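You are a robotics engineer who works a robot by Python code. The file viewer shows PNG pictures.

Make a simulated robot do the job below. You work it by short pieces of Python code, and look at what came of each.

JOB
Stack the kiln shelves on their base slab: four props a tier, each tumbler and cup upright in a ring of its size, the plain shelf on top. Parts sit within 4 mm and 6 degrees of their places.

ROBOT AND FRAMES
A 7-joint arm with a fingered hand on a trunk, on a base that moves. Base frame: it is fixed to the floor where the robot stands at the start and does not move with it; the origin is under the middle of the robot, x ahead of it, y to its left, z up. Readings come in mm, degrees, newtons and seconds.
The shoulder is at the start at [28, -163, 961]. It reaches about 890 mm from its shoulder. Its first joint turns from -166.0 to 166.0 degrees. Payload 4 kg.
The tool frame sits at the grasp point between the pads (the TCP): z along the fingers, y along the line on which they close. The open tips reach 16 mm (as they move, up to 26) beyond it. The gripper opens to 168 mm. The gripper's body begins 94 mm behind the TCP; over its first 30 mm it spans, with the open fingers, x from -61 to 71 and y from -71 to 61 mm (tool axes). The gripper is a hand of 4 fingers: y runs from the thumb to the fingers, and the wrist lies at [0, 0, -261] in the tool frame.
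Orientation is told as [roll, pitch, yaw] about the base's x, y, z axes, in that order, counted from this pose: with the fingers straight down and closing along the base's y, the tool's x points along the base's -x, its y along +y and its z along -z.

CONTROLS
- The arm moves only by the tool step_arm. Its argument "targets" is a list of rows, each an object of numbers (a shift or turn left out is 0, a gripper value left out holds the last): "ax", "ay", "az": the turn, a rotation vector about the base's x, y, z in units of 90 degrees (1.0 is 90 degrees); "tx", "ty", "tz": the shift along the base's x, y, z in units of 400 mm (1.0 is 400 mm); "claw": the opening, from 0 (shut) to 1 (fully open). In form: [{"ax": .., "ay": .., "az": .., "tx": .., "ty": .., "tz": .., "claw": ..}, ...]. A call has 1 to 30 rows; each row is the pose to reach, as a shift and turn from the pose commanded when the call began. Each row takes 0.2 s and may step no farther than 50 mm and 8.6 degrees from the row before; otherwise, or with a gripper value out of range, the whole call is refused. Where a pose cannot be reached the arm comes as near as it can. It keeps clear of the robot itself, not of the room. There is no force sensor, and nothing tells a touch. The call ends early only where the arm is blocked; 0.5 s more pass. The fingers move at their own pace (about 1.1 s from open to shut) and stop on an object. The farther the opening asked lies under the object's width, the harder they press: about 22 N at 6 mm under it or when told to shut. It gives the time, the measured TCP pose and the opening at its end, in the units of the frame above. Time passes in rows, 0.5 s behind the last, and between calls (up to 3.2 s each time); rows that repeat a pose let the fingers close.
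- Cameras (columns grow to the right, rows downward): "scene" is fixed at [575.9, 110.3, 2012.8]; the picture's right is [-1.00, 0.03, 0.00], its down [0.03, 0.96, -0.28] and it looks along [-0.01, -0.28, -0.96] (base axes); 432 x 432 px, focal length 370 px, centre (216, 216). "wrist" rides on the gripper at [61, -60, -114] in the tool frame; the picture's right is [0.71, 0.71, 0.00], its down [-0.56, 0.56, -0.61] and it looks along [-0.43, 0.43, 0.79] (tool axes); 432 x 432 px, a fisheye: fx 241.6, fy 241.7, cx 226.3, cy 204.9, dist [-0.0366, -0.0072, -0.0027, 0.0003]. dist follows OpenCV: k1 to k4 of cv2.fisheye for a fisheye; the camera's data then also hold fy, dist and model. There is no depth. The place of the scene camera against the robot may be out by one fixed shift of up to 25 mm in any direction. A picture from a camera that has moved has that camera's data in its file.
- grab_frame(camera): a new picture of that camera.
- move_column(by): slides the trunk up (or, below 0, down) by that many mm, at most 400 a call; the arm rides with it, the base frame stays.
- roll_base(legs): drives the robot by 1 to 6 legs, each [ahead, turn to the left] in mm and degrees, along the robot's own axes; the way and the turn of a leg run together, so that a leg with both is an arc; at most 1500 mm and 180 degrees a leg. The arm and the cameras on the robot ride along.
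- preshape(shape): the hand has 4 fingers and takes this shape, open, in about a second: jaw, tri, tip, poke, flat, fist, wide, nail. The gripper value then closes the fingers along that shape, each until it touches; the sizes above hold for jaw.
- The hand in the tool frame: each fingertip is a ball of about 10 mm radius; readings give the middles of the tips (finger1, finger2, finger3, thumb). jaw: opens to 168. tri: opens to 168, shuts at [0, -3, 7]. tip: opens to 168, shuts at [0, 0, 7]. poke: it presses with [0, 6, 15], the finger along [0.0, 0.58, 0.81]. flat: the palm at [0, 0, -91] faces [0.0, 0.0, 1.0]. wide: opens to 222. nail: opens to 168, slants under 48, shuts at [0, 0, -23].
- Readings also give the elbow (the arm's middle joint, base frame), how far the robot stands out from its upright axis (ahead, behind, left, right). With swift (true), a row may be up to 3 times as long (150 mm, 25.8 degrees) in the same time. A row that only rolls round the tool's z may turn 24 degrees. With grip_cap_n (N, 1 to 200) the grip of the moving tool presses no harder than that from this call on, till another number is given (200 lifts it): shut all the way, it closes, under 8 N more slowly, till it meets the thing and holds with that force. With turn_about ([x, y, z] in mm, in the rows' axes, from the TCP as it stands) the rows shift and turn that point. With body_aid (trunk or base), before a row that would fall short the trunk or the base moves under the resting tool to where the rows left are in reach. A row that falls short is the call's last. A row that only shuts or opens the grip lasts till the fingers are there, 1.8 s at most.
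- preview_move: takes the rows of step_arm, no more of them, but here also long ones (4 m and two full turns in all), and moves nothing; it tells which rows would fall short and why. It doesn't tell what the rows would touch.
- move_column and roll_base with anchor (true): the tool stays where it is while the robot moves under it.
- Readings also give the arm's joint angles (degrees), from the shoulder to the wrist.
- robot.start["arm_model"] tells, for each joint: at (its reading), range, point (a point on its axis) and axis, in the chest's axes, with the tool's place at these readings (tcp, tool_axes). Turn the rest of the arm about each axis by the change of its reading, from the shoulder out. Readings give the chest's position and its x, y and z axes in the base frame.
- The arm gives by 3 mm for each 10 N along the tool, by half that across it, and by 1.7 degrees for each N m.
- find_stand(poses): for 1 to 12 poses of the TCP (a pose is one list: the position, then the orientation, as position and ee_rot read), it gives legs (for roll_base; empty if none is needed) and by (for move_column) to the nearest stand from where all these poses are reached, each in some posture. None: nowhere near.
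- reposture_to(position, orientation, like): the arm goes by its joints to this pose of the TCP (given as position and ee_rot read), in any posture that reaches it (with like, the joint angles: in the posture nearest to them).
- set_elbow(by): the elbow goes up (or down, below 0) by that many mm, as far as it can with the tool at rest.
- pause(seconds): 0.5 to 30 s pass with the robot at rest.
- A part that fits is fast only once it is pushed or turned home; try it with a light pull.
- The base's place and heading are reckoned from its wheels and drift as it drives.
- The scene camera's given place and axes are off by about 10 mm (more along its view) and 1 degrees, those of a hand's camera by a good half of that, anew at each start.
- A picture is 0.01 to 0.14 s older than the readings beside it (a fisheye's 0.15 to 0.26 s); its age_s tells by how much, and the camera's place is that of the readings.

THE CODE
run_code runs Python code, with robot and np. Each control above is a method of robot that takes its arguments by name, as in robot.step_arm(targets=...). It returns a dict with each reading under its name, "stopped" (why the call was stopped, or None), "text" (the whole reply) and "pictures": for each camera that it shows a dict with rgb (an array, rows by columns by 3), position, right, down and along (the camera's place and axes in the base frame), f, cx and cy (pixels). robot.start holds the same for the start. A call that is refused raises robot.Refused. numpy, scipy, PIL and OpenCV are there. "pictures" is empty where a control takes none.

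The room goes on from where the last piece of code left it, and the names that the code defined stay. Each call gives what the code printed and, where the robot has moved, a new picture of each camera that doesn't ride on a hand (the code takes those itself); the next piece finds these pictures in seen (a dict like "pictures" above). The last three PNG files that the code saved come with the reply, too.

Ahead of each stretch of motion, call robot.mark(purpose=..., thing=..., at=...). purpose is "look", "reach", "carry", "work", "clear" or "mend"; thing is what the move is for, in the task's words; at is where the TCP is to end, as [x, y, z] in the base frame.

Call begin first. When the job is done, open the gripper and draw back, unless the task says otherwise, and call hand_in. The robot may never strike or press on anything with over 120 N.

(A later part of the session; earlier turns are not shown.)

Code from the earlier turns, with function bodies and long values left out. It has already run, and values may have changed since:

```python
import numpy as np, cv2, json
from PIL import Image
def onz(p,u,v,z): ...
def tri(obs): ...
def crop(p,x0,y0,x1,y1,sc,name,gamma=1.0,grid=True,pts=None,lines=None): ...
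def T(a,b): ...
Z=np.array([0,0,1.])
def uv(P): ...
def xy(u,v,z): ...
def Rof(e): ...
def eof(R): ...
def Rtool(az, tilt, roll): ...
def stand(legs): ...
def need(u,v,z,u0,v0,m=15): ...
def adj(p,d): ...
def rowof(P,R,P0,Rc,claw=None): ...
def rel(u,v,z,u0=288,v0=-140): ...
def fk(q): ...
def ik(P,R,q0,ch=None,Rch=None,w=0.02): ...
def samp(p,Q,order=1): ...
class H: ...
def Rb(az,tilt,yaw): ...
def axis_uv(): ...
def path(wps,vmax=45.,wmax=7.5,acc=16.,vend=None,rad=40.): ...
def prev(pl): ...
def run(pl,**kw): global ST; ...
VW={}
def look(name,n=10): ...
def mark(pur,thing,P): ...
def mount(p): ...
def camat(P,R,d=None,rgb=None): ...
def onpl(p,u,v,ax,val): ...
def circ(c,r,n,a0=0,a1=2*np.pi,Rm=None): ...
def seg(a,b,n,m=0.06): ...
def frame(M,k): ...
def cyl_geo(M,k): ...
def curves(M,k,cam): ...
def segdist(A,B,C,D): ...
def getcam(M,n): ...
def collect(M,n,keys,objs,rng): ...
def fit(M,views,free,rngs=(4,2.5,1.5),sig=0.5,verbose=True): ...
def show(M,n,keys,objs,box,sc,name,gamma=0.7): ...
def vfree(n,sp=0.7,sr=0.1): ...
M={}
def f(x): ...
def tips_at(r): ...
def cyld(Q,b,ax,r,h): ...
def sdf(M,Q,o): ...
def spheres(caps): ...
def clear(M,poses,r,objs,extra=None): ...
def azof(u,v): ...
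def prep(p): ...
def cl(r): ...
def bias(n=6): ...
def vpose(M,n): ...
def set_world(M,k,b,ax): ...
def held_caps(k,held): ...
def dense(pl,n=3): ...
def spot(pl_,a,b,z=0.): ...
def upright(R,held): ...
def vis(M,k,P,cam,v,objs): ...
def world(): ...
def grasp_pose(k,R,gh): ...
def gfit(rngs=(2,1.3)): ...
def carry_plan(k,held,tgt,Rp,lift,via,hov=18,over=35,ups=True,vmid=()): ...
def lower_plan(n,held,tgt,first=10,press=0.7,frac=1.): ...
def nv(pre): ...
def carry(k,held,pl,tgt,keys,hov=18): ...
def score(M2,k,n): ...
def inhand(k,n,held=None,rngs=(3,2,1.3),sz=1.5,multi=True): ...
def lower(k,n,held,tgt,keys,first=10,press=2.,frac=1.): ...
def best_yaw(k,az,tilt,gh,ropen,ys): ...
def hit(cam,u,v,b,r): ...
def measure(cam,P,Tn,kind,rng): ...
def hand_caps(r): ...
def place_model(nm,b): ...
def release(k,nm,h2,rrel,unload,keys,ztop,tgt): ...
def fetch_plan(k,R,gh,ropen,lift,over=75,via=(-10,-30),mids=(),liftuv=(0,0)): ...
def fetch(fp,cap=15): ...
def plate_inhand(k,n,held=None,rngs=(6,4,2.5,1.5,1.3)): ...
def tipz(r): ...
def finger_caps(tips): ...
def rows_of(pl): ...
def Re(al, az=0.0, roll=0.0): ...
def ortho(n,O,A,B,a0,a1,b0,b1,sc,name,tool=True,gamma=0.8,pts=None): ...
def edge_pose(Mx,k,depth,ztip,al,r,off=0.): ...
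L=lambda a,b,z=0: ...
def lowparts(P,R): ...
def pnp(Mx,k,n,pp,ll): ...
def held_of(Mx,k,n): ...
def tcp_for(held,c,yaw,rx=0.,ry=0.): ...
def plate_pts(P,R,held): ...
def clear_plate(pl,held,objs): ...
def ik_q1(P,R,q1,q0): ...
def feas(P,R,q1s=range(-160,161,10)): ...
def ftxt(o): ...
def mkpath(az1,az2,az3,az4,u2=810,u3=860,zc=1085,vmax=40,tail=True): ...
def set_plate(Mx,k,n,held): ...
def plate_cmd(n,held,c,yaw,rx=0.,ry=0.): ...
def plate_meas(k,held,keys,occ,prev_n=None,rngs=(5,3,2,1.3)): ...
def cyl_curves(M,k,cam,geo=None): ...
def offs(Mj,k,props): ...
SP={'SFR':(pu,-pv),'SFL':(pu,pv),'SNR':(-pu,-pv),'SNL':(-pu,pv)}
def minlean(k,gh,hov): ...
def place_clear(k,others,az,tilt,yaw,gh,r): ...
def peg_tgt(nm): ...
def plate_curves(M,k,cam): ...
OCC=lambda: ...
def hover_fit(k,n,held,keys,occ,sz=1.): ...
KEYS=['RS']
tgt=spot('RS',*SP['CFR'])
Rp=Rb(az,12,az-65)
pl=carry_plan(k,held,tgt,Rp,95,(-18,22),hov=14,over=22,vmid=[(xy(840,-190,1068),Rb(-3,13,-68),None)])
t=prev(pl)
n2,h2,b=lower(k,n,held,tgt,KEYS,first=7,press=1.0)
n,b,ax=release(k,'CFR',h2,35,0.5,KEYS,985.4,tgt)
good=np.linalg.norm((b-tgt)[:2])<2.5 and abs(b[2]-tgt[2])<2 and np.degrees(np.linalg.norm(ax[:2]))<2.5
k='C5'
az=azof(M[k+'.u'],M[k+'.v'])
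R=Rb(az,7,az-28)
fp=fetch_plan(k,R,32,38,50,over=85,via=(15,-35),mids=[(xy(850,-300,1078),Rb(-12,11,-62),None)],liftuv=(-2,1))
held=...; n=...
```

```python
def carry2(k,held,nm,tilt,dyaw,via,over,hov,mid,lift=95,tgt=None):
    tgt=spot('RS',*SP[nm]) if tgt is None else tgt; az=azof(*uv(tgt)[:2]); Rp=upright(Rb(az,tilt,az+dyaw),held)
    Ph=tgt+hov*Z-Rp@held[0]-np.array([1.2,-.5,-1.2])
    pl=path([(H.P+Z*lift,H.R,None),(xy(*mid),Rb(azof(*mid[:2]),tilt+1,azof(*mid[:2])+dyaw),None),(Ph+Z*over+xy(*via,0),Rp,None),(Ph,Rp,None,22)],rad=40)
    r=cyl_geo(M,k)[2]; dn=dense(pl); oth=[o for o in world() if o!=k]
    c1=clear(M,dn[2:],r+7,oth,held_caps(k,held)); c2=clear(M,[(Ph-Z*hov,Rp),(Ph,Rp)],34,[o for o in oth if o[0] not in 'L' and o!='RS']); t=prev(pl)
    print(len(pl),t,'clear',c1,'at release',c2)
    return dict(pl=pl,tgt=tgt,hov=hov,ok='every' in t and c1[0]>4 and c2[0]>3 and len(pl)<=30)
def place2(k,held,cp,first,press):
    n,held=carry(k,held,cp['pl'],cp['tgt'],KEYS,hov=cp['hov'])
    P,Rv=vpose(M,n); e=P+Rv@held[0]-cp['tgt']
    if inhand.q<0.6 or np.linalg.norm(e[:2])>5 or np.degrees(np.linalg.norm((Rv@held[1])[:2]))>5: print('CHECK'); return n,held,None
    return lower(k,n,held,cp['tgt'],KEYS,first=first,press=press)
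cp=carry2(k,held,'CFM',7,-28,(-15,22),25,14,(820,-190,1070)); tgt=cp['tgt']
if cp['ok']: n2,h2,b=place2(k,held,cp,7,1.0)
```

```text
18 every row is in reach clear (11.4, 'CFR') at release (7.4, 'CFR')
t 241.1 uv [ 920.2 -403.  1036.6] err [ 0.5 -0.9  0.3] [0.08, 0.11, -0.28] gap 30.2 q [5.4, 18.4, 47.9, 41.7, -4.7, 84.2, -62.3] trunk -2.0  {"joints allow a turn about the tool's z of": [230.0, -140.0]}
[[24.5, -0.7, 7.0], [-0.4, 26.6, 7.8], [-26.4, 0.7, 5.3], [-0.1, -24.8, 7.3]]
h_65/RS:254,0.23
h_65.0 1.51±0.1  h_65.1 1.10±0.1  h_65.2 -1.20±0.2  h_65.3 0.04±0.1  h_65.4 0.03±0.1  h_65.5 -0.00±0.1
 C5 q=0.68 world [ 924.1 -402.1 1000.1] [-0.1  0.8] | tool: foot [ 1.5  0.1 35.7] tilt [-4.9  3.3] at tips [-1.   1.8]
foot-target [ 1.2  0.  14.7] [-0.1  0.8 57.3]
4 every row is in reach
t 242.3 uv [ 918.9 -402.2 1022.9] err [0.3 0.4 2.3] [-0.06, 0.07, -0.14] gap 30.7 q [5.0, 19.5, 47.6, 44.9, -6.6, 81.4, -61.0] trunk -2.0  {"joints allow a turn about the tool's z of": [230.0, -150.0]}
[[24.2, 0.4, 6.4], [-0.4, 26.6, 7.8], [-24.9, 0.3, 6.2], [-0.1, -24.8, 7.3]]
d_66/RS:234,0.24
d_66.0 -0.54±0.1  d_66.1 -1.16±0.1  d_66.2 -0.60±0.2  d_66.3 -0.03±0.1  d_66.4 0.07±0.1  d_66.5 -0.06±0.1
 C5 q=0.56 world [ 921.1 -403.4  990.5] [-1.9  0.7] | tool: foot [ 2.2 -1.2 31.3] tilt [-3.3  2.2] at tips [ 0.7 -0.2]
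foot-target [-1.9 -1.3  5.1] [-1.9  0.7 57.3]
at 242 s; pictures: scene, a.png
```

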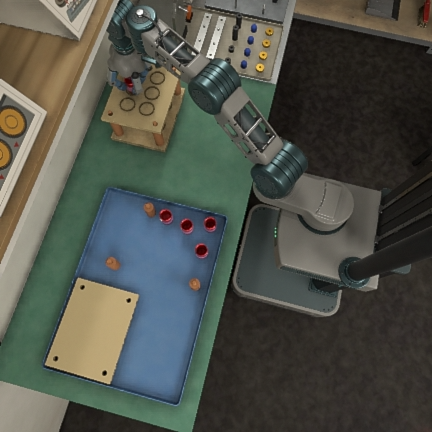

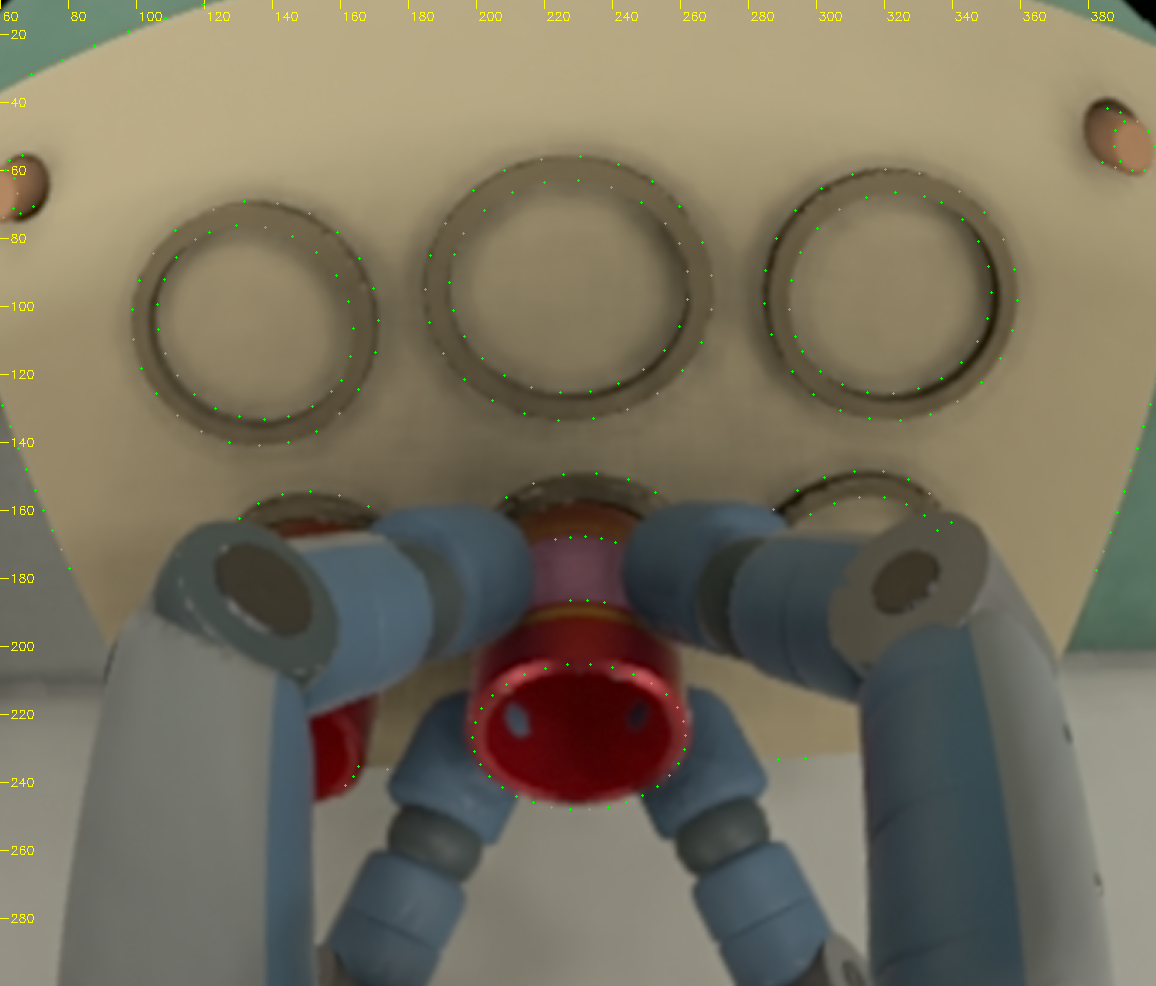

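```python
a=crop(VW['h_65'],170,130,290,260,4.6,None,0.7); b_=crop(VW[n2],170,130,290,260,4.6,None,0.7); Image.fromarray(np.hstack([a,b_])).save('a.png')
hh=inhand(k,n2,VW['h_65']['held'][1],sz=.7); P,R=vpose(M,n2); print(uv(P+R@hh[0]-tgt))
show(inhand.M,n2,[k,'RS'],[k],(170,130,290,260),7,'b.png')
```

```text
C5 q=0.65 world [ 923.2 -403.6  986.3] [-0.2  0.7] | tool: foot [ 1.1 -0.  35.7] tilt [-4.4  3.4] at tips [-1.2  1.8]
[ 0.2 -1.5  0.9]
at 242 s; pictures: a.png, b.png
```

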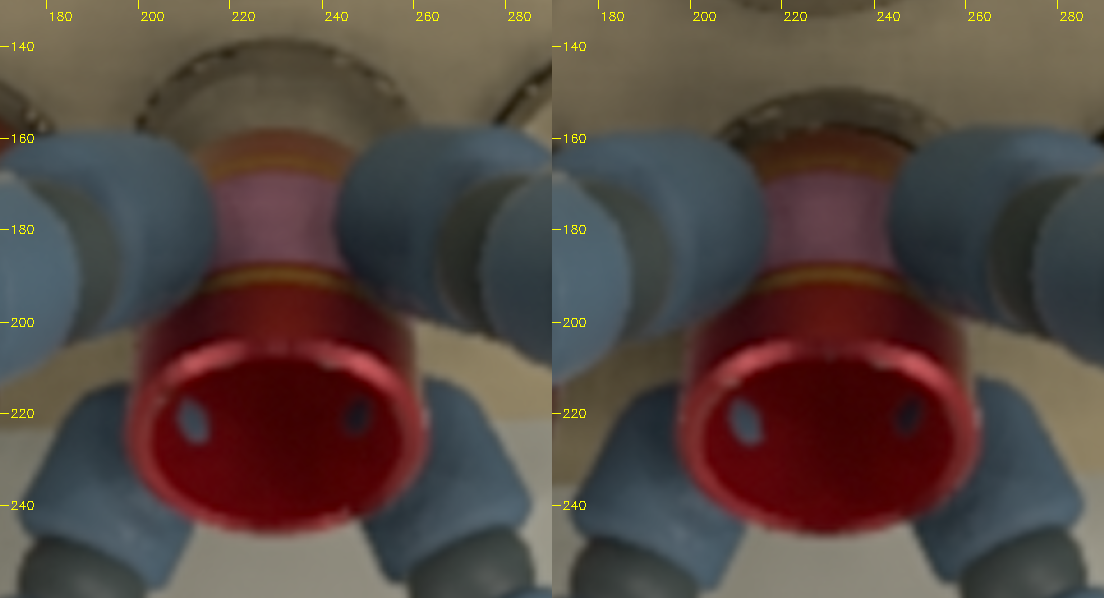

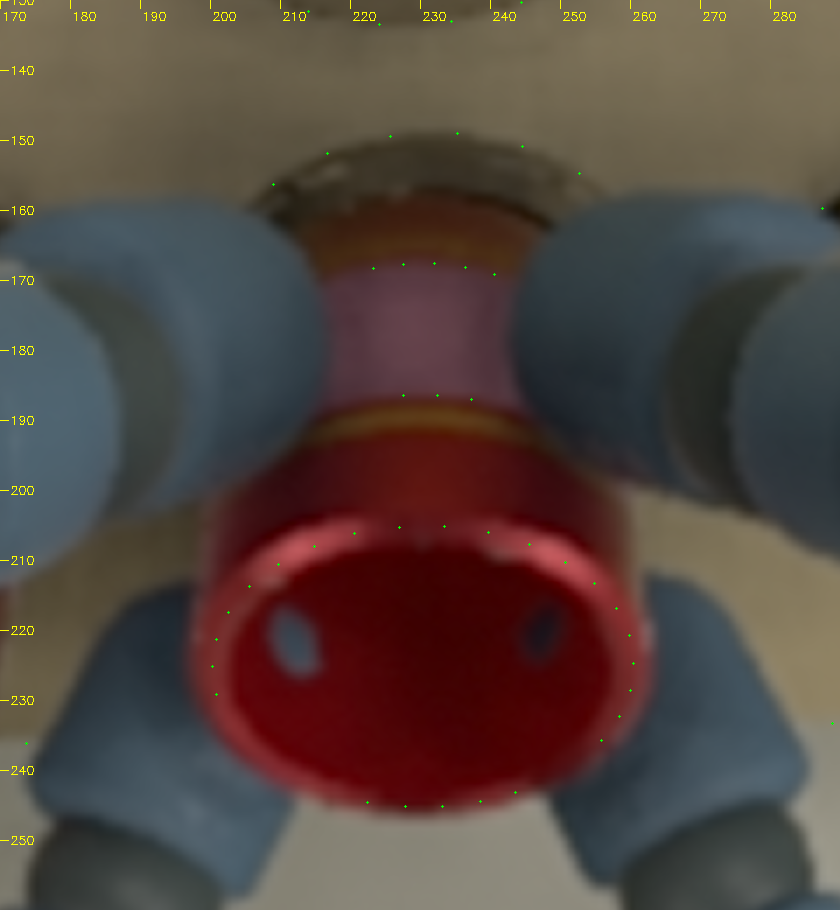

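```python
def hover_fit(k,n,held,keys,occ,sz=1.):
    VW[n]['held']=(k,held); prep(VW[n]); fit(M,{n:(keys,OCC())},vfree(n,1.5,.12),rngs=(4,2.5,1.3),verbose=False)
    h=inhand(k,n,held,sz=min(sz,.8)); keep=(inhand.q,inhand.M,h)
    if sz>1.2:
        h=inhand(k,n,held,sz=sz)
        if inhand.q<keep[0]: inhand.q,inhand.M,h=keep
    VW[n]['held']=(k,h); P,R=vpose(M,n); print(' view shift',[round(M[n+'.%d'%i],1) for i in range(3)])
    return h,P+R@h[0],R@h[1]
n,b,ax=release(k,'CFM',hh,34,1.2,KEYS,985.4,tgt)
for k in ['C1','C2','C3','C4']: best_yaw(k,-16,4,32,37,range(-90,1,10))
```

```text
t 243.5 uv [ 918.7 -401.8 1020.5] err [ 0.1  0.7 -0.1] [-0.24, 0.21, -0.16] gap 48.6 q [4.8, 19.7, 47.6, 45.2, -6.2, 81.2, -61.4] trunk -2.0  {"joints allow a turn about the tool's z of": [230.0, -150.0]}
 C5 q=0.64 world [ 923.6 -403.5  985.7] [-0.2  0.2] | tool: foot [ 0.9  0.4 34.6] tilt [-4.8  3.1] at tips [-1.5  1.9]
 C5 q=0.64 world [ 923.1 -403.6  986.4] [-0.3  0.4] | tool: foot [ 1.1  0.  33.9] tilt [-4.6  3.1] at tips [-1.2  1.5]
 view shift [0.3, -1.2, -0.4]
free: foot-target [ 0.2 -1.5  1. ] [-0.3  0.4 57.3]
C1 [(-90, (-12.0, 'S1')), (-80, (-6.1, 'S1')), (-70, (1.9, 'S1')), (-60, (9.4, 'S1')), (-50, (10.1, 'S1')), (-40, (2.5, 'S1')), (-30, (-5.6, 'S1')), (-20, (-11.9, 'S1')), (-10, (-14.2, 'S1')), (0, (-12.0, 'S1'))]
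C2 [(-90, (1.6, 'C3')), (-80, (-2.6, 'C3')), (-70, (-3.8, 'C3')), (-60, (-1.5, 'C3')), (-50, (3.6, 'C3')), (-40, (10.2, 'C1')), (-30, (4.7, 'C1')), (-20, (1.3, 'C1')), (-10, (0.5, 'C1')), (0, (1.6, 'C3'))]
C3 [(-90, (4.6, 'C2')), (-80, (1.0, 'C2')), (-70, (0.3, 'C2')), (-60, (2.4, 'C2')), (-50, (7.0, 'C2')), (-40, (13.1, 'C2')), (-30, (19.9, 'C4')), (-20, (14.8, 'C4')), (-10, (10.0, 'C2')), (0, (4.6, 'C2'))]
C4 [(-90, (12.9, 'C3')), (-80, (15.3, 'C3')), (-70, (19.9, 'C3')), (-60, (19.5, 'C2')), (-50, (17.2, 'C2')), (-40, (17.5, 'C2')), (-30, (20.2, 'C2')), (-20, (16.1, 'C3')), (-10, (13.2, 'C3')), (0, (12.9, 'C3'))]
at 244 s; pictures: scene, a.png
```

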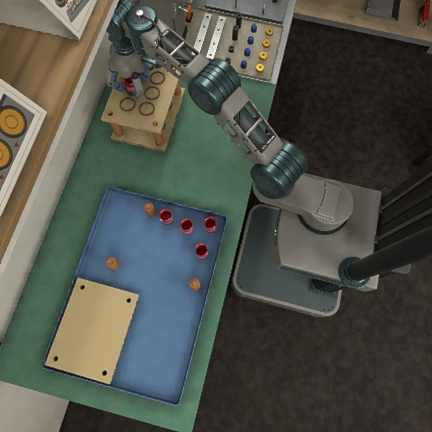

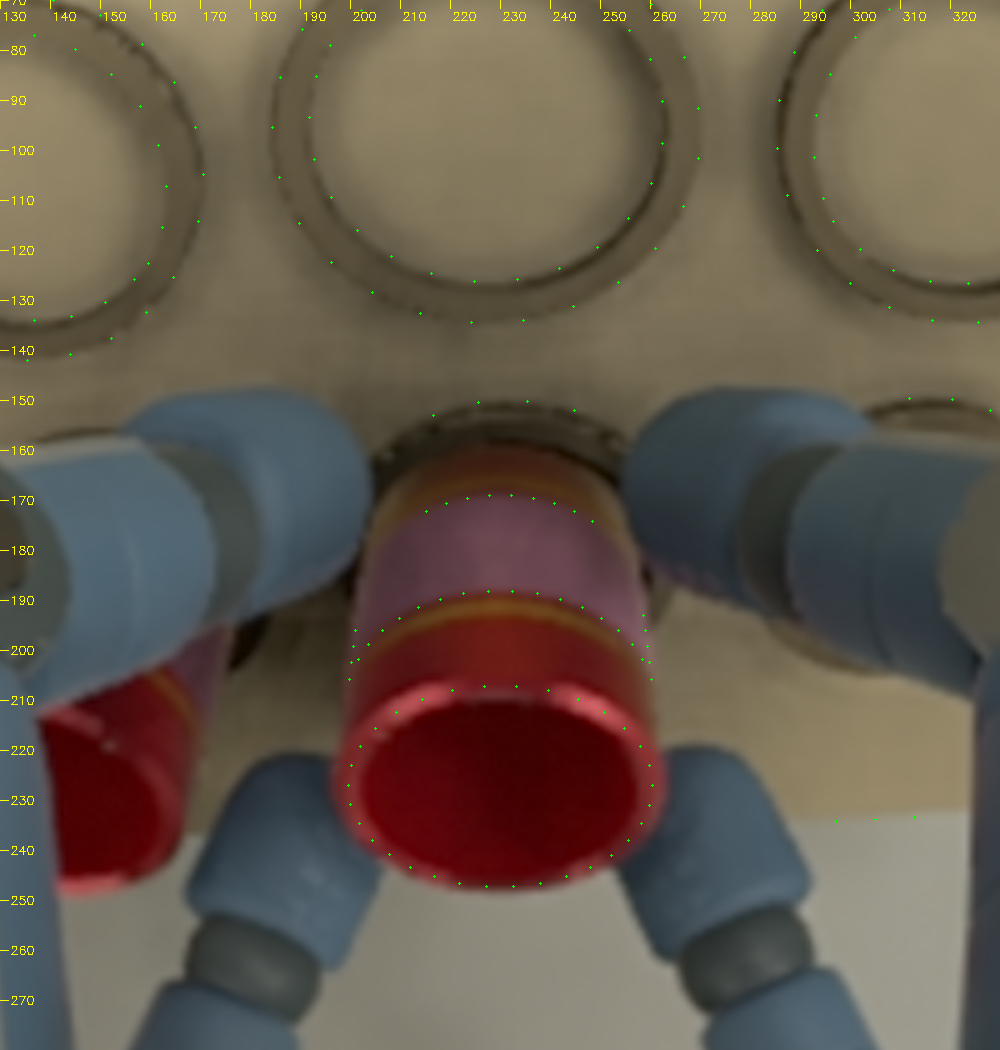

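```python
k='C1'; R=Rb(-24,4,-55)
fp=fetch_plan(k,R,32,36.5,48,over=85,via=(12,-30),mids=[(xy(860,-300,1072),Rb(-15,7,-50),None)],liftuv=(-1,0.5))
if fp['ok']:
    n,held=fetch(fp,cap=12)
    if inhand.q>0.6:
        cp=carry2(k,held,'CFL',4,-31,(-15,20),25,14,(810,-200,1065)); tgt=cp['tgt']
        if cp['ok']: n2,h2,b=place2(k,held,cp,7,1.0)
```

```text
16 leave (6.3, 'CFR') (1.8, 'CFM') others (12.5, 'S1') self (6.0, 'C1')
every row is in reach
t 247.2 uv [726.4 -46.8 891.6] err [-0.3  0.   0.8] [0.1, 0.1, 0.16] gap 50.8 q [-24.0, 10.4, 12.3, 130.5, 2.7, 34.1, -24.6] trunk -2.0  {"joints allow a turn about the tool's z of": [210.0, -160.0]}
t 248.7 uv [726.7 -46.9 891.7] err [-0.  -0.1  0.9] [0.1, 0.1, 0.16] gap 31.5 q [-24.0, 10.4, 12.2, 130.5, 2.7, 34.1, -24.6] trunk -2.0  {"joints allow a turn about the tool's z of": [210.0, -160.0]}
[[23.4, 0.4, 5.6], [0.1, 26.1, 6.8], [-25.6, -0.4, 6.3], [0.1, -25.1, 6.7]]
g_68/S1:47,0.17 g_68/S2:37,0.21 g_68/C2:66,0.35 g_68/C3:16,1.80 g_68/LNL:31,0.07 g_68/TNR:18,0.17 g_68/TNL:18,0.19 g_68/SL:36,0.29
g_68.0 0.59±0.1  g_68.1 0.75±0.1  g_68.2 -1.65±0.1  g_68.3 0.06±0.0  g_68.4 -0.01±0.1  g_68.5 0.00±0.0
 C1 q=0.69 world [729.6 -46.9 853.9] [ 0.1 -0.4] | tool: foot [ 0.5  0.  36.3] tilt [-3.7  1.9] at tips [-1.4  1. ]
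was 729.6 -46.8
14 every row is in reach clear (13.7, 'S1') at release (10.4, 'CFM')
t 252.0 uv [ 919.7 -343.6 1037.6] err [-0.7 -0.3  0.8] [0.21, -0.19, 0.12] gap 31.6 q [8.8, 7.3, 42.3, 51.1, -1.2, 82.5, -60.0] trunk -2.0  {"joints allow a turn about the tool's z of": [270.0, -110.0]}
[[23.1, -0.1, 5.7], [0.1, 26.1, 6.8], [-27.9, 0.7, 5.7], [-0.1, -24.2, 7.2]]
 C1 q=0.70 world [ 926.1 -344.7  999.8] [-2.6  0.3] | tool: foot [-1.5  1.6 36.4] tilt [-1.5  0.5] at tips [-2.3  1.9]
 view shift [0.1, -1.1, -1.3]
foot-target [ 2.2 -0.7 14.4] [-2.6  0.3 57.2]
6 every row is in reach
t 253.7 uv [ 919.7 -342.3 1024.3] err [-0.1  0.6  2.7] [-0.02, -0.06, 0.02] gap 32.0 q [8.8, 5.5, 46.5, 46.5, 7.8, 85.3, -67.1] trunk -2.0  {"joints allow a turn about the tool's z of": [260.0, -110.0]}
[[23.1, -0.1, 5.7], [0.1, 26.1, 6.8], [-27.9, 0.7, 5.7], [0.4, -24.0, 6.4]]
 C1 q=0.68 world [ 925.6 -343.9  986.9] [-0.8 -0. ] | tool: foot [-1.7  2.2 36.3] tilt [-1.3 -0.2] at tips [-2.4  2.1]
 C1 q=0.60 world [ 924.7 -342.6  989.1] [-1.5 -1.4] | tool: foot [-0.2  2.5 34.1] tilt [-1.8 -1.7] at tips [-1.1  1.7]
 view shift [1.2, -1.2, -1.2]
foot-target [1.7 0.  1.5] [-0.8 -0.  57.3]
at 254 s; pictures: scene, g.png, a.png
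```

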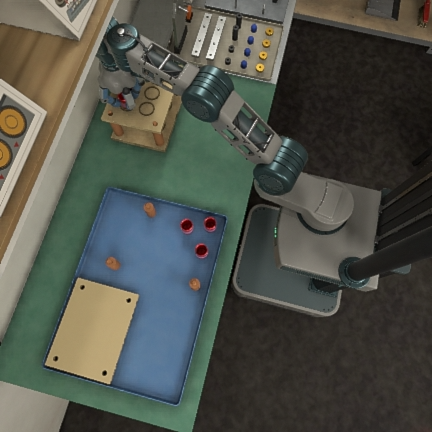

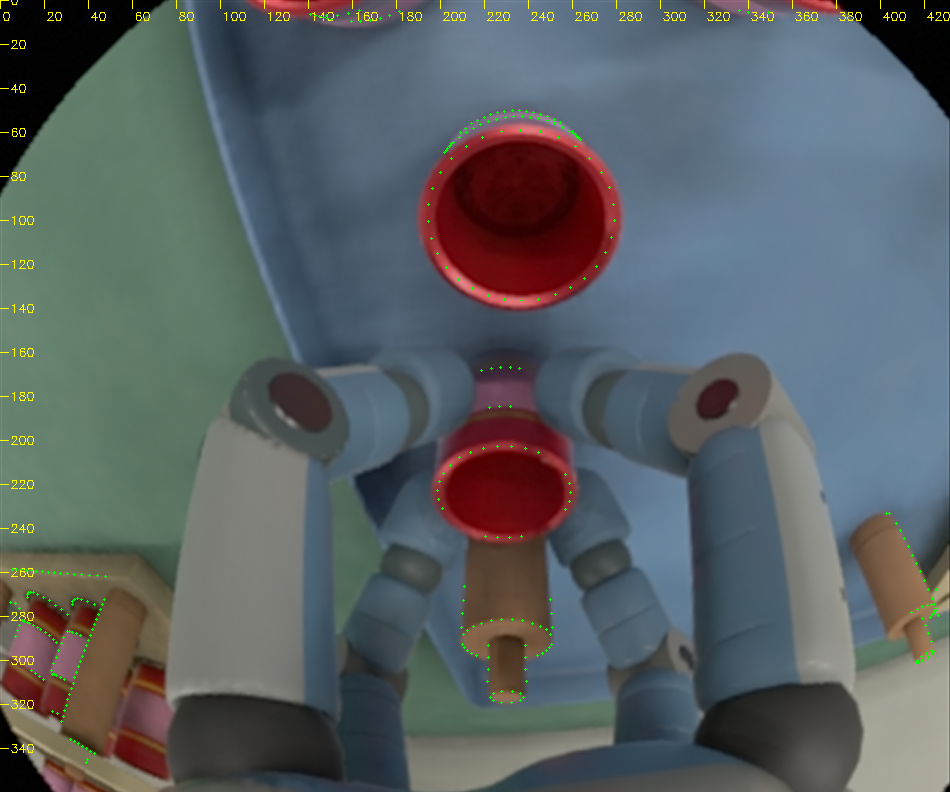

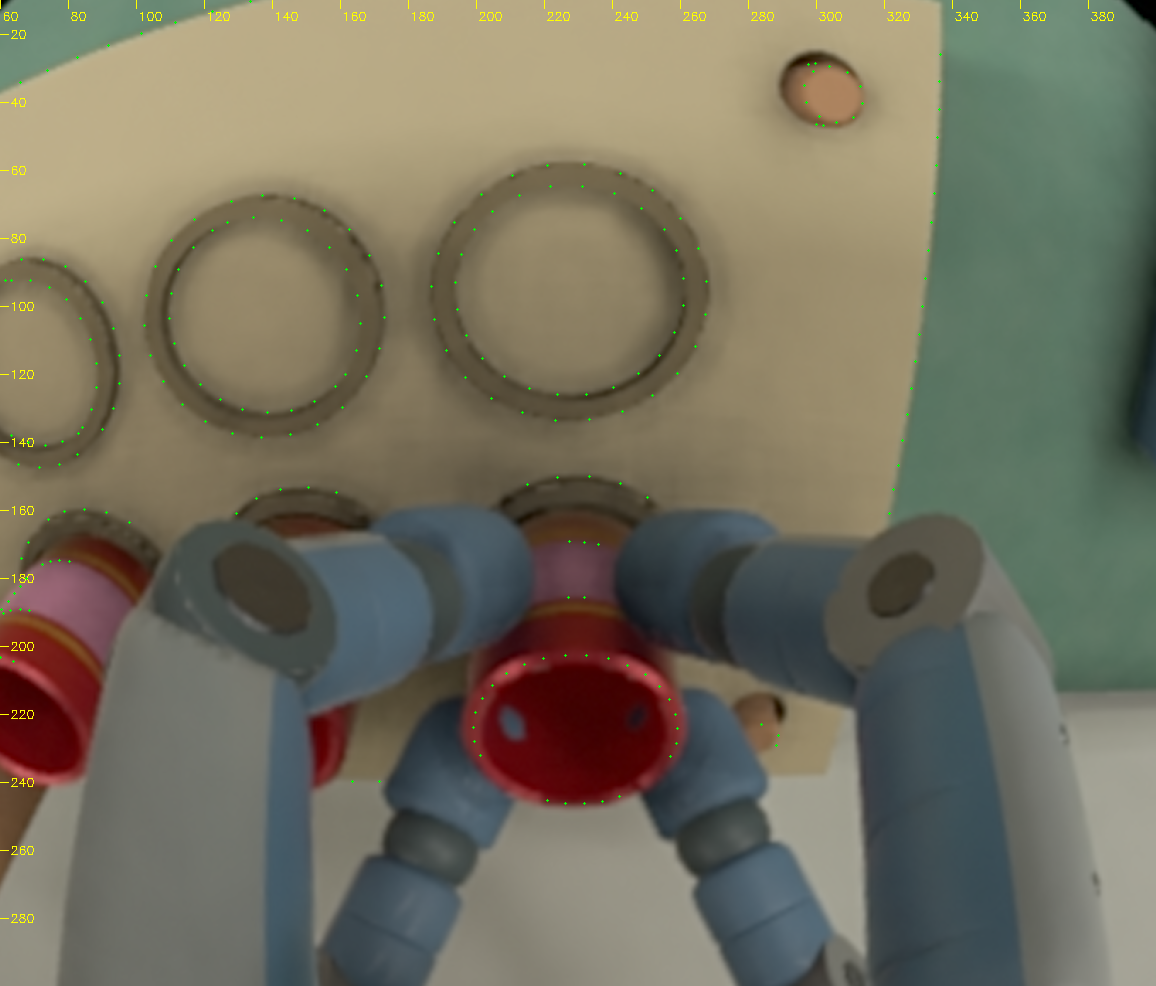

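```python
n,b,ax=release(k,'CFL',h2,34.5,1.2,KEYS,985.4,tgt)
```

```text
t 254.9 uv [ 921.1 -344.  1021.4] err [ 1.3 -1.1 -0.2] [-0.02, -0.06, 0.22] gap 49.8 q [8.8, 5.5, 46.5, 46.7, 8.0, 85.1, -67.2] trunk -2.0  {"joints allow a turn about the tool's z of": [260.0, -110.0]}
 C1 q=0.64 world [ 925.7 -344.9  986. ] [-0.1  0.2] | tool: foot [-2.4  1.5 35.1] tilt [-1.5  0.3] at tips [-3.2  1.7]
 C1 q=0.66 world [ 925.3 -344.8  986.6] [-0.3  0.2] | tool: foot [-2.1  1.3 34.5] tilt [-1.5  0.3] at tips [-2.8  1.4]
 view shift [0.4, -0.2, -0.0]
free: foot-target [ 1.4 -0.9  1.2] [-0.3  0.2 57.3]
at 255 s; pictures: scene, a.png
```

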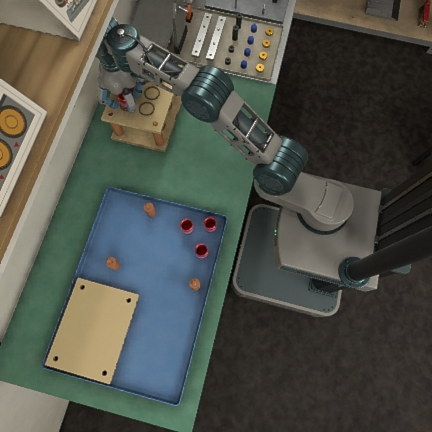

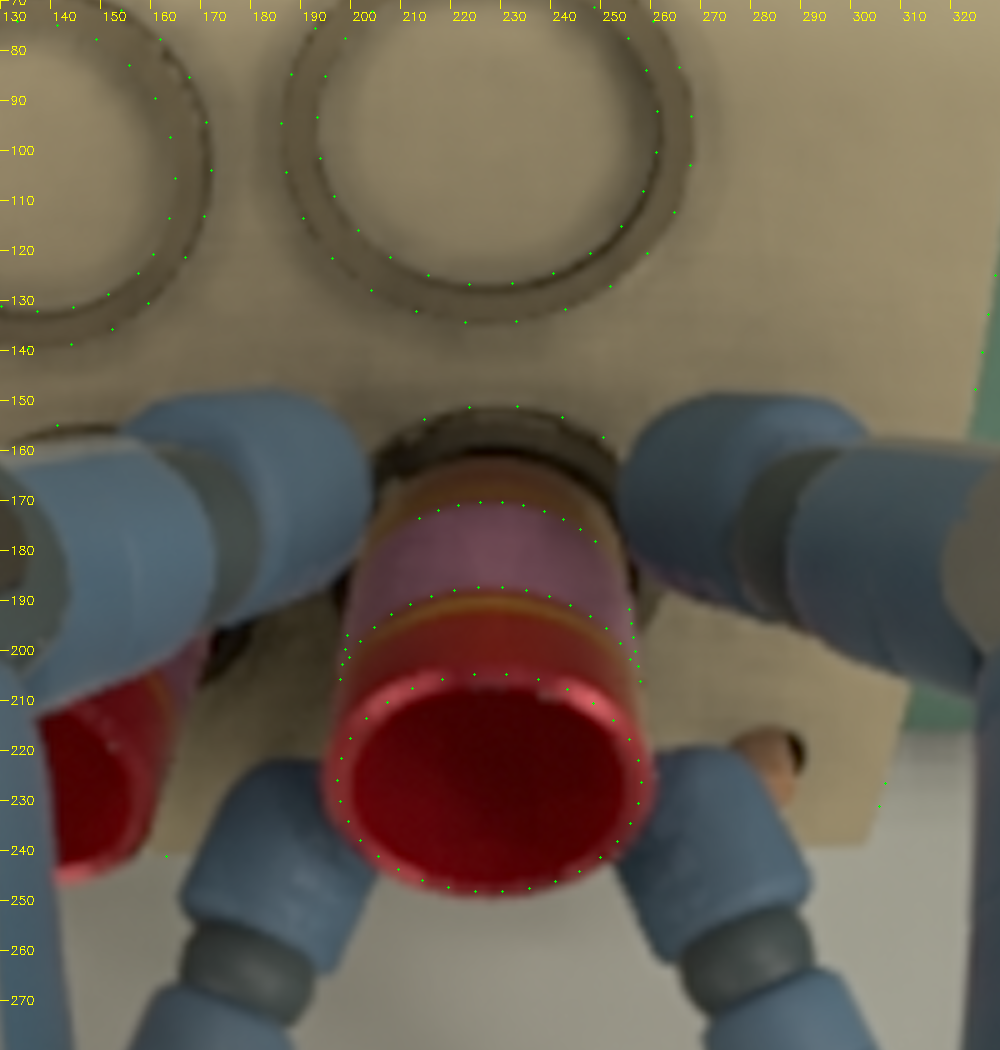

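```python
k='C2'; y=best_yaw(k,0,5,32,36.5,range(-40,1,10)); R=Rb(y+20,5,y)
fp=fetch_plan(k,R,32,36.5,48,over=80,via=(20,-25),mids=[(xy(850,-265,1070),Rb(-12,6,-45),None)],liftuv=(0,0))
if fp['ok']:
    n,held=fetch(fp,cap=12)
    if inhand.q>0.6:
        cp=carry2(k,held,'CNR',5,-20,(-18,12),25,14,(770,-250,1065)); tgt=cp['tgt']
        if cp['ok']: n2,h2,b=place2(k,held,cp,7,1.0)
```

```text
C2 [(-40, (10.0, 'C3')), (-30, (16.1, 'C4')), (-20, (14.7, 'C3')), (-10, (7.2, 'C3')), (0, (0.9, 'C3'))]
16 leave (10.7, 'CFM') (1.0, 'CFL') others (15.7, 'C4') self (6.0, 'C2')
every row is in reach
t 259.3 uv [656.9 -32.3 891.3] err [1.  0.  0.6] [-0.01, 0.29, 0.05] gap 52.2 q [-56.8, 55.9, 8.5, 135.9, 1.0, 30.9, -61.1] trunk -2.0  {"joints allow a turn about the tool's z of": [230.0, -120.0]}
t 260.7 uv [657.  -32.2 891. ] err [1.1 0.1 0.3] [-0.01, 0.29, 0.05] gap 32.9 q [-56.9, 55.9, 8.5, 135.9, 1.0, 30.8, -61.0] trunk -2.0  {"joints allow a turn about the tool's z of": [230.0, -120.0]}
[[24.4, 0.0, 5.7], [0.7, 27.6, 6.5], [-25.4, 0.4, 6.2], [-0.2, -23.6, 5.9]]
g_72/C3:63,0.38 g_72/C4:60,0.25 g_72/S3:12,1.34 g_72/LFL:48,0.11 g_72/LNL:19,0.18 g_72/TFL:20,0.30 g_72/SL:26,0.18 g_72/PS:10,0.57
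g_72.0 -0.59±0.1  g_72.1 -0.02±0.1  g_72.2 -1.64±0.2  g_72.3 -0.02±0.0  g_72.4 -0.04±0.1  g_72.5 -0.09±0.0
 C2 q=0.83 world [659.9 -31.7 854. ] [-1.   0.9] | tool: foot [ 0.5  1.1 35.7] tilt [-3.2  1.9] at tips [-1.1  2. ]
was 658.8 -31.3
16 every row is in reach clear (15.2, 'RS') at release (12.6, 'CFM')
t 264.4 uv [ 857.2 -459.4 1035.6] err [ 1.2  0.1 -0.6] [0.09, 0.12, 0.02] gap 33.4 q [2.9, 31.8, 43.1, 49.7, -10.6, 83.7, -68.9] trunk -2.0  {"joints allow a turn about the tool's z of": [240.0, -150.0]}
[[24.4, 0.0, 5.7], [0.7, 27.6, 6.5], [-25.4, 0.4, 6.2], [-0.2, -23.6, 5.9]]
 C2 q=0.76 world [ 859.9 -458.6 1000.3] [ 0.3 -0.7] | tool: foot [ 0.6  1.9 35.6] tilt [-3.8  1.5] at tips [-1.4  2.7]
 view shift [-0.8, 0.0, -0.7]
foot-target [-0.1  0.6 14.9] [ 0.3 -0.7 57.3]
4 every row is in reach
t 265.7 uv [ 856.5 -459.8 1022.4] err [ 0.6 -0.2  2.2] [-0.08, 0.1, -0.1] gap 33.4 q [-1.0, 35.8, 43.7, 51.6, -4.6, 80.4, -74.8] trunk -2.0  {"joints allow a turn about the tool's z of": [240.0, -160.0]}
[[24.4, 0.0, 5.7], [0.7, 27.6, 6.5], [-25.4, 0.4, 6.2], [-0.2, -23.6, 5.9]]
 C2 q=0.81 world [ 860.8 -460.7  986.4] [-0.4 -0. ] | tool: foot [ 0.3  1.7 35.2] tilt [-3.7  1.3] at tips [-1.6  2.3]
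 C2 q=0.81 world [ 860.5 -461.1  986.6] [-0.3  0.5] | tool: foot [ 0.2  1.2 34.9] tilt [-3.4  1.7] at tips [-1.5  2.1]
 view shift [0.2, -1.5, -0.9]
foot-target [ 0.6 -1.8  1.2] [-0.3  0.5 57.3]
at 266 s; pictures: scene, g.png, a.png
```

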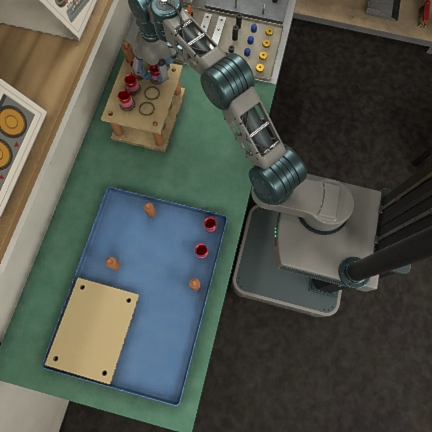

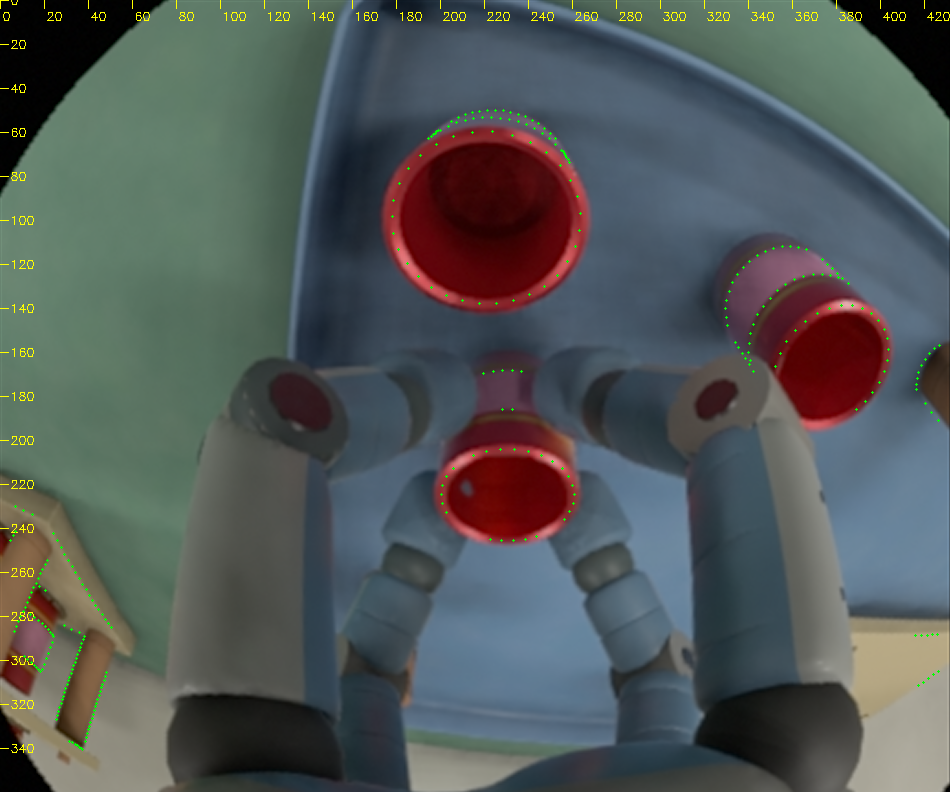

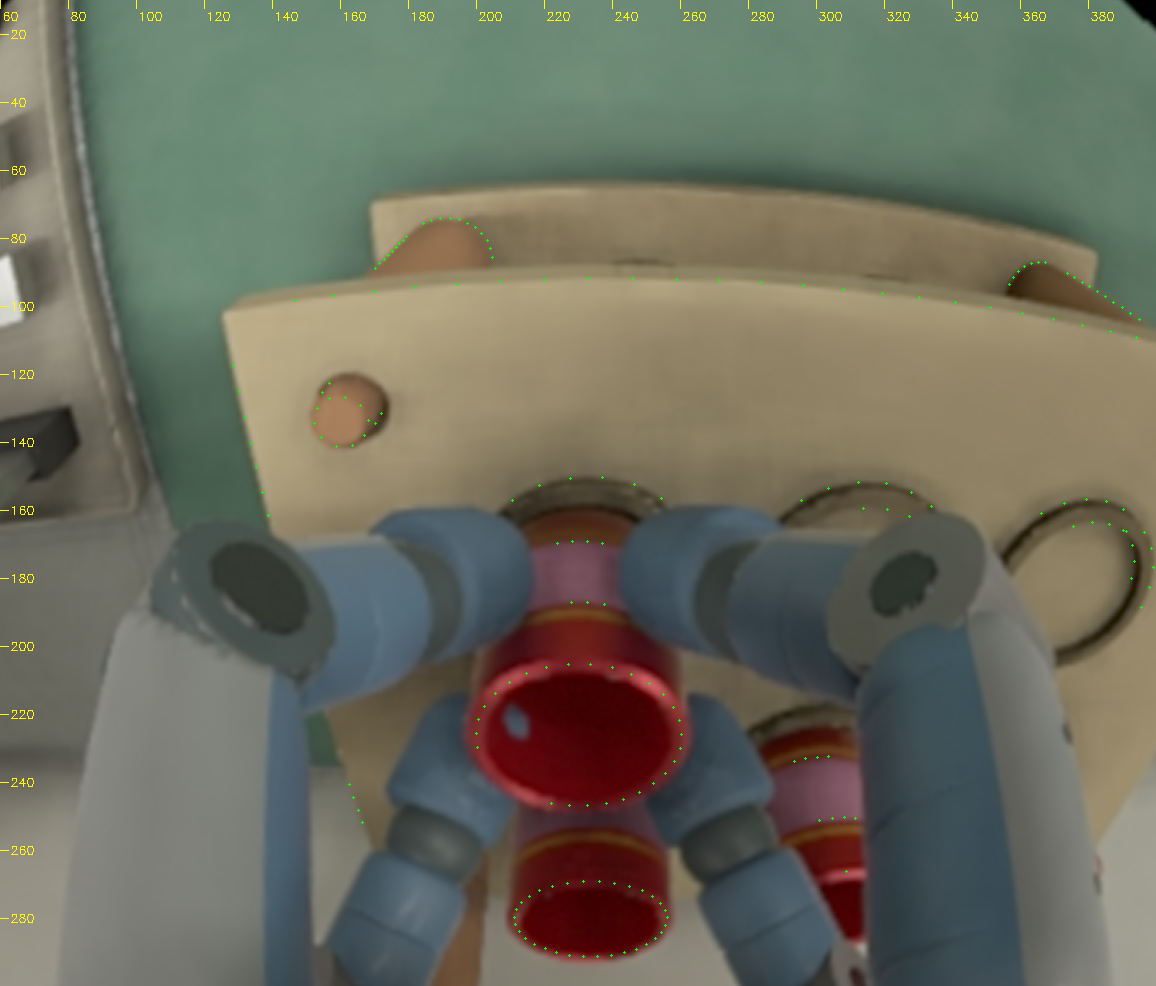

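```python
def rel_ok(k,nm,h2,r,unload,tgt):
    n,b,ax=release(k,nm,h2,r,unload,KEYS,985.4,tgt)
    return np.linalg.norm((b-tgt)[:2])<2.6 and abs(b[2]-tgt[2])<2.2 and np.degrees(np.linalg.norm(ax[:2]))<2.5
if rel_ok(k,'CNR',h2,34.5,1.0,tgt):
    show(M,[a for a in VW][-1],['CNR','RS'],['CNR'],(130,110,330,300),5,'r.png')
    k='C3'; y=best_yaw(k,0,5,32,37,range(-40,1,10)); R=Rb(y+25,5,y)
    fp=fetch_plan(k,R,32,37,48,over=75,via=(20,-30),mids=[(xy(770,-340,1068),Rb(-20,5,-45),None)],liftuv=(0,0))
    if fp['ok']:
        n,held=fetch(fp,cap=12)
        if inhand.q>0.6:
            cp=carry2(k,held,'CNM',5,-25,(-18,12),25,14,(740,-240,1060)); tgt=cp['tgt']
            if cp['ok']: n2,h2,b=place2(k,held,dict(cp,tgt=tgt+xy(-.3,.6,0)),7,1.0)
```

```text
t 266.7 uv [ 856.4 -459.3 1020.6] err [0.5 0.3 0.4] [0.05, 0.05, -0.09] gap 51.4 q [-1.1, 35.8, 43.8, 51.8, -4.4, 80.3, -75.0] trunk -2.0  {"joints allow a turn about the tool's z of": [240.0, -160.0]}
 C2 q=0.76 world [ 860.7 -461.3  986.2] [-0.2  0.3] | tool: foot [-0.1  1.4 33.4] tilt [-3.4  1.6] at tips [-1.8  2.1]
 C2 q=0.79 world [ 860.4 -460.9  986.6] [-0.2 -0.2] | tool: foot [ 0.3  1.4 33. ] tilt [-3.8  1.3] at tips [-1.5  2. ]
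 view shift [0.1, -1.5, -1.2]
free: foot-target [ 0.5 -1.7  1.2] [-0.2 -0.2 57.3]
C3 [(-40, (27.0, 'C4')), (-30, (20.6, 'C4')), (-20, (15.6, 'C4')), (-10, (12.8, 'C4')), (0, (12.6, 'C4'))]
18 leave (12.8, 'CFM') (2.2, 'CNR') others (26.6, 'C4') self (6.5, 'C3')
every row is in reach
t 270.7 uv [587.1 -53.  890.3] err [ 0.3  1.2 -0.4] [-0.01, 0.25, -0.03] gap 54.6 q [-80.1, 89.0, 8.0, 136.6, 0.6, 30.6, -60.7] trunk -2.0  {"joints allow a turn about the tool's z of": [230.0, -110.0]}
t 272.4 uv [586.9 -52.9 890.4] err [ 0.2  1.3 -0.3] [-0.1, 0.2, -0.03] gap 35.3 q [-80.1, 88.9, 8.0, 136.6, 0.6, 30.6, -60.7] trunk -2.0  {"joints allow a turn about the tool's z of": [230.0, -110.0]}
[[24.4, -0.5, 7.0], [-0.2, 25.9, 5.9], [-25.0, 0.0, 6.2], [0.3, -24.7, 4.4]]
g_76/S1:60,0.20 g_76/S3:20,0.39 g_76/TFR:22,1.29 g_76/TNR:35,0.24 g_76/TNL:30,0.24 g_76/SL:36,0.35 g_76/PS:6,0.36
g_76.0 1.34±0.3  g_76.1 -0.37±0.3  g_76.2 -1.08±0.3  g_76.3 -0.03±0.0  g_76.4 -0.04±0.1  g_76.5 -0.13±0.1
 C3 q=0.75 world [590.9 -52.6 853.9] [-0.8 -0.4] | tool: foot [ 1.9  0.6 35.2] tilt [-4.2  1.2] at tips [-0.2  1.2]
was 589.8 -53.6
15 every row is in reach clear (13.4, 'CNR') at release (10.0, 'CNR')
t 275.9 uv [ 858.9 -401.7 1035.3] err [ 0.7 -0.4 -0.5] [0.17, 0.05, 0.25] gap 34.7 q [-15.1, 47.0, 42.5, 50.7, -1.6, 82.8, -75.1] trunk -2.0  {"joints allow a turn about the tool's z of": [310.0, -180.0]}
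[[24.4, -0.5, 7.0], [-0.2, 25.9, 5.9], [-25.0, 0.0, 6.2], [0.0, -24.5, 6.5]]
 C3 q=0.83 world [ 860.6 -401.5 1001.1] [-0.   0.4] | tool: foot [ 1.5  0.9 35.2] tilt [-3.6  1.4] at tips [-0.3  1.6]
 view shift [-0.7, 0.1, 0.1]
foot-target [ 0.1 -1.  15.7] [-0.   0.4 57.3]
5 every row is in reach
t 277.1 uv [ 858.4 -402.1 1022.9] err [ 0.4 -1.4  3.8] [-0.02, -0.08, -0.22] gap 34.2 q [-17.1, 49.8, 43.8, 51.2, -3.6, 81.0, -73.4] trunk -2.0  {"joints allow a turn about the tool's z of": [240.0, -170.0]}
[[23.9, -0.6, 5.9], [-0.2, 25.9, 5.9], [-25.0, 0.0, 6.2], [-0.3, -23.5, 6.3]]
 C3 q=0.87 world [ 862.  -401.5  986.9] [-0.6 -0.1] | tool: foot [ 1.3  1.  35.2] tilt [-3.6  0.9] at tips [-0.5  1.5]
 C3 q=0.87 world [ 861.9 -401.5  986.9] [-0.6 -0.1] | tool: foot [ 1.3  1.  35.2] tilt [-3.6  1. ] at tips [-0.5  1.4]
 view shift [0.2, -0.3, -1.0]
foot-target [ 1.4 -1.   1.5] [-0.6 -0.1 57.3]
at 277 s; pictures: scene, r.png, g.png, a.png
```

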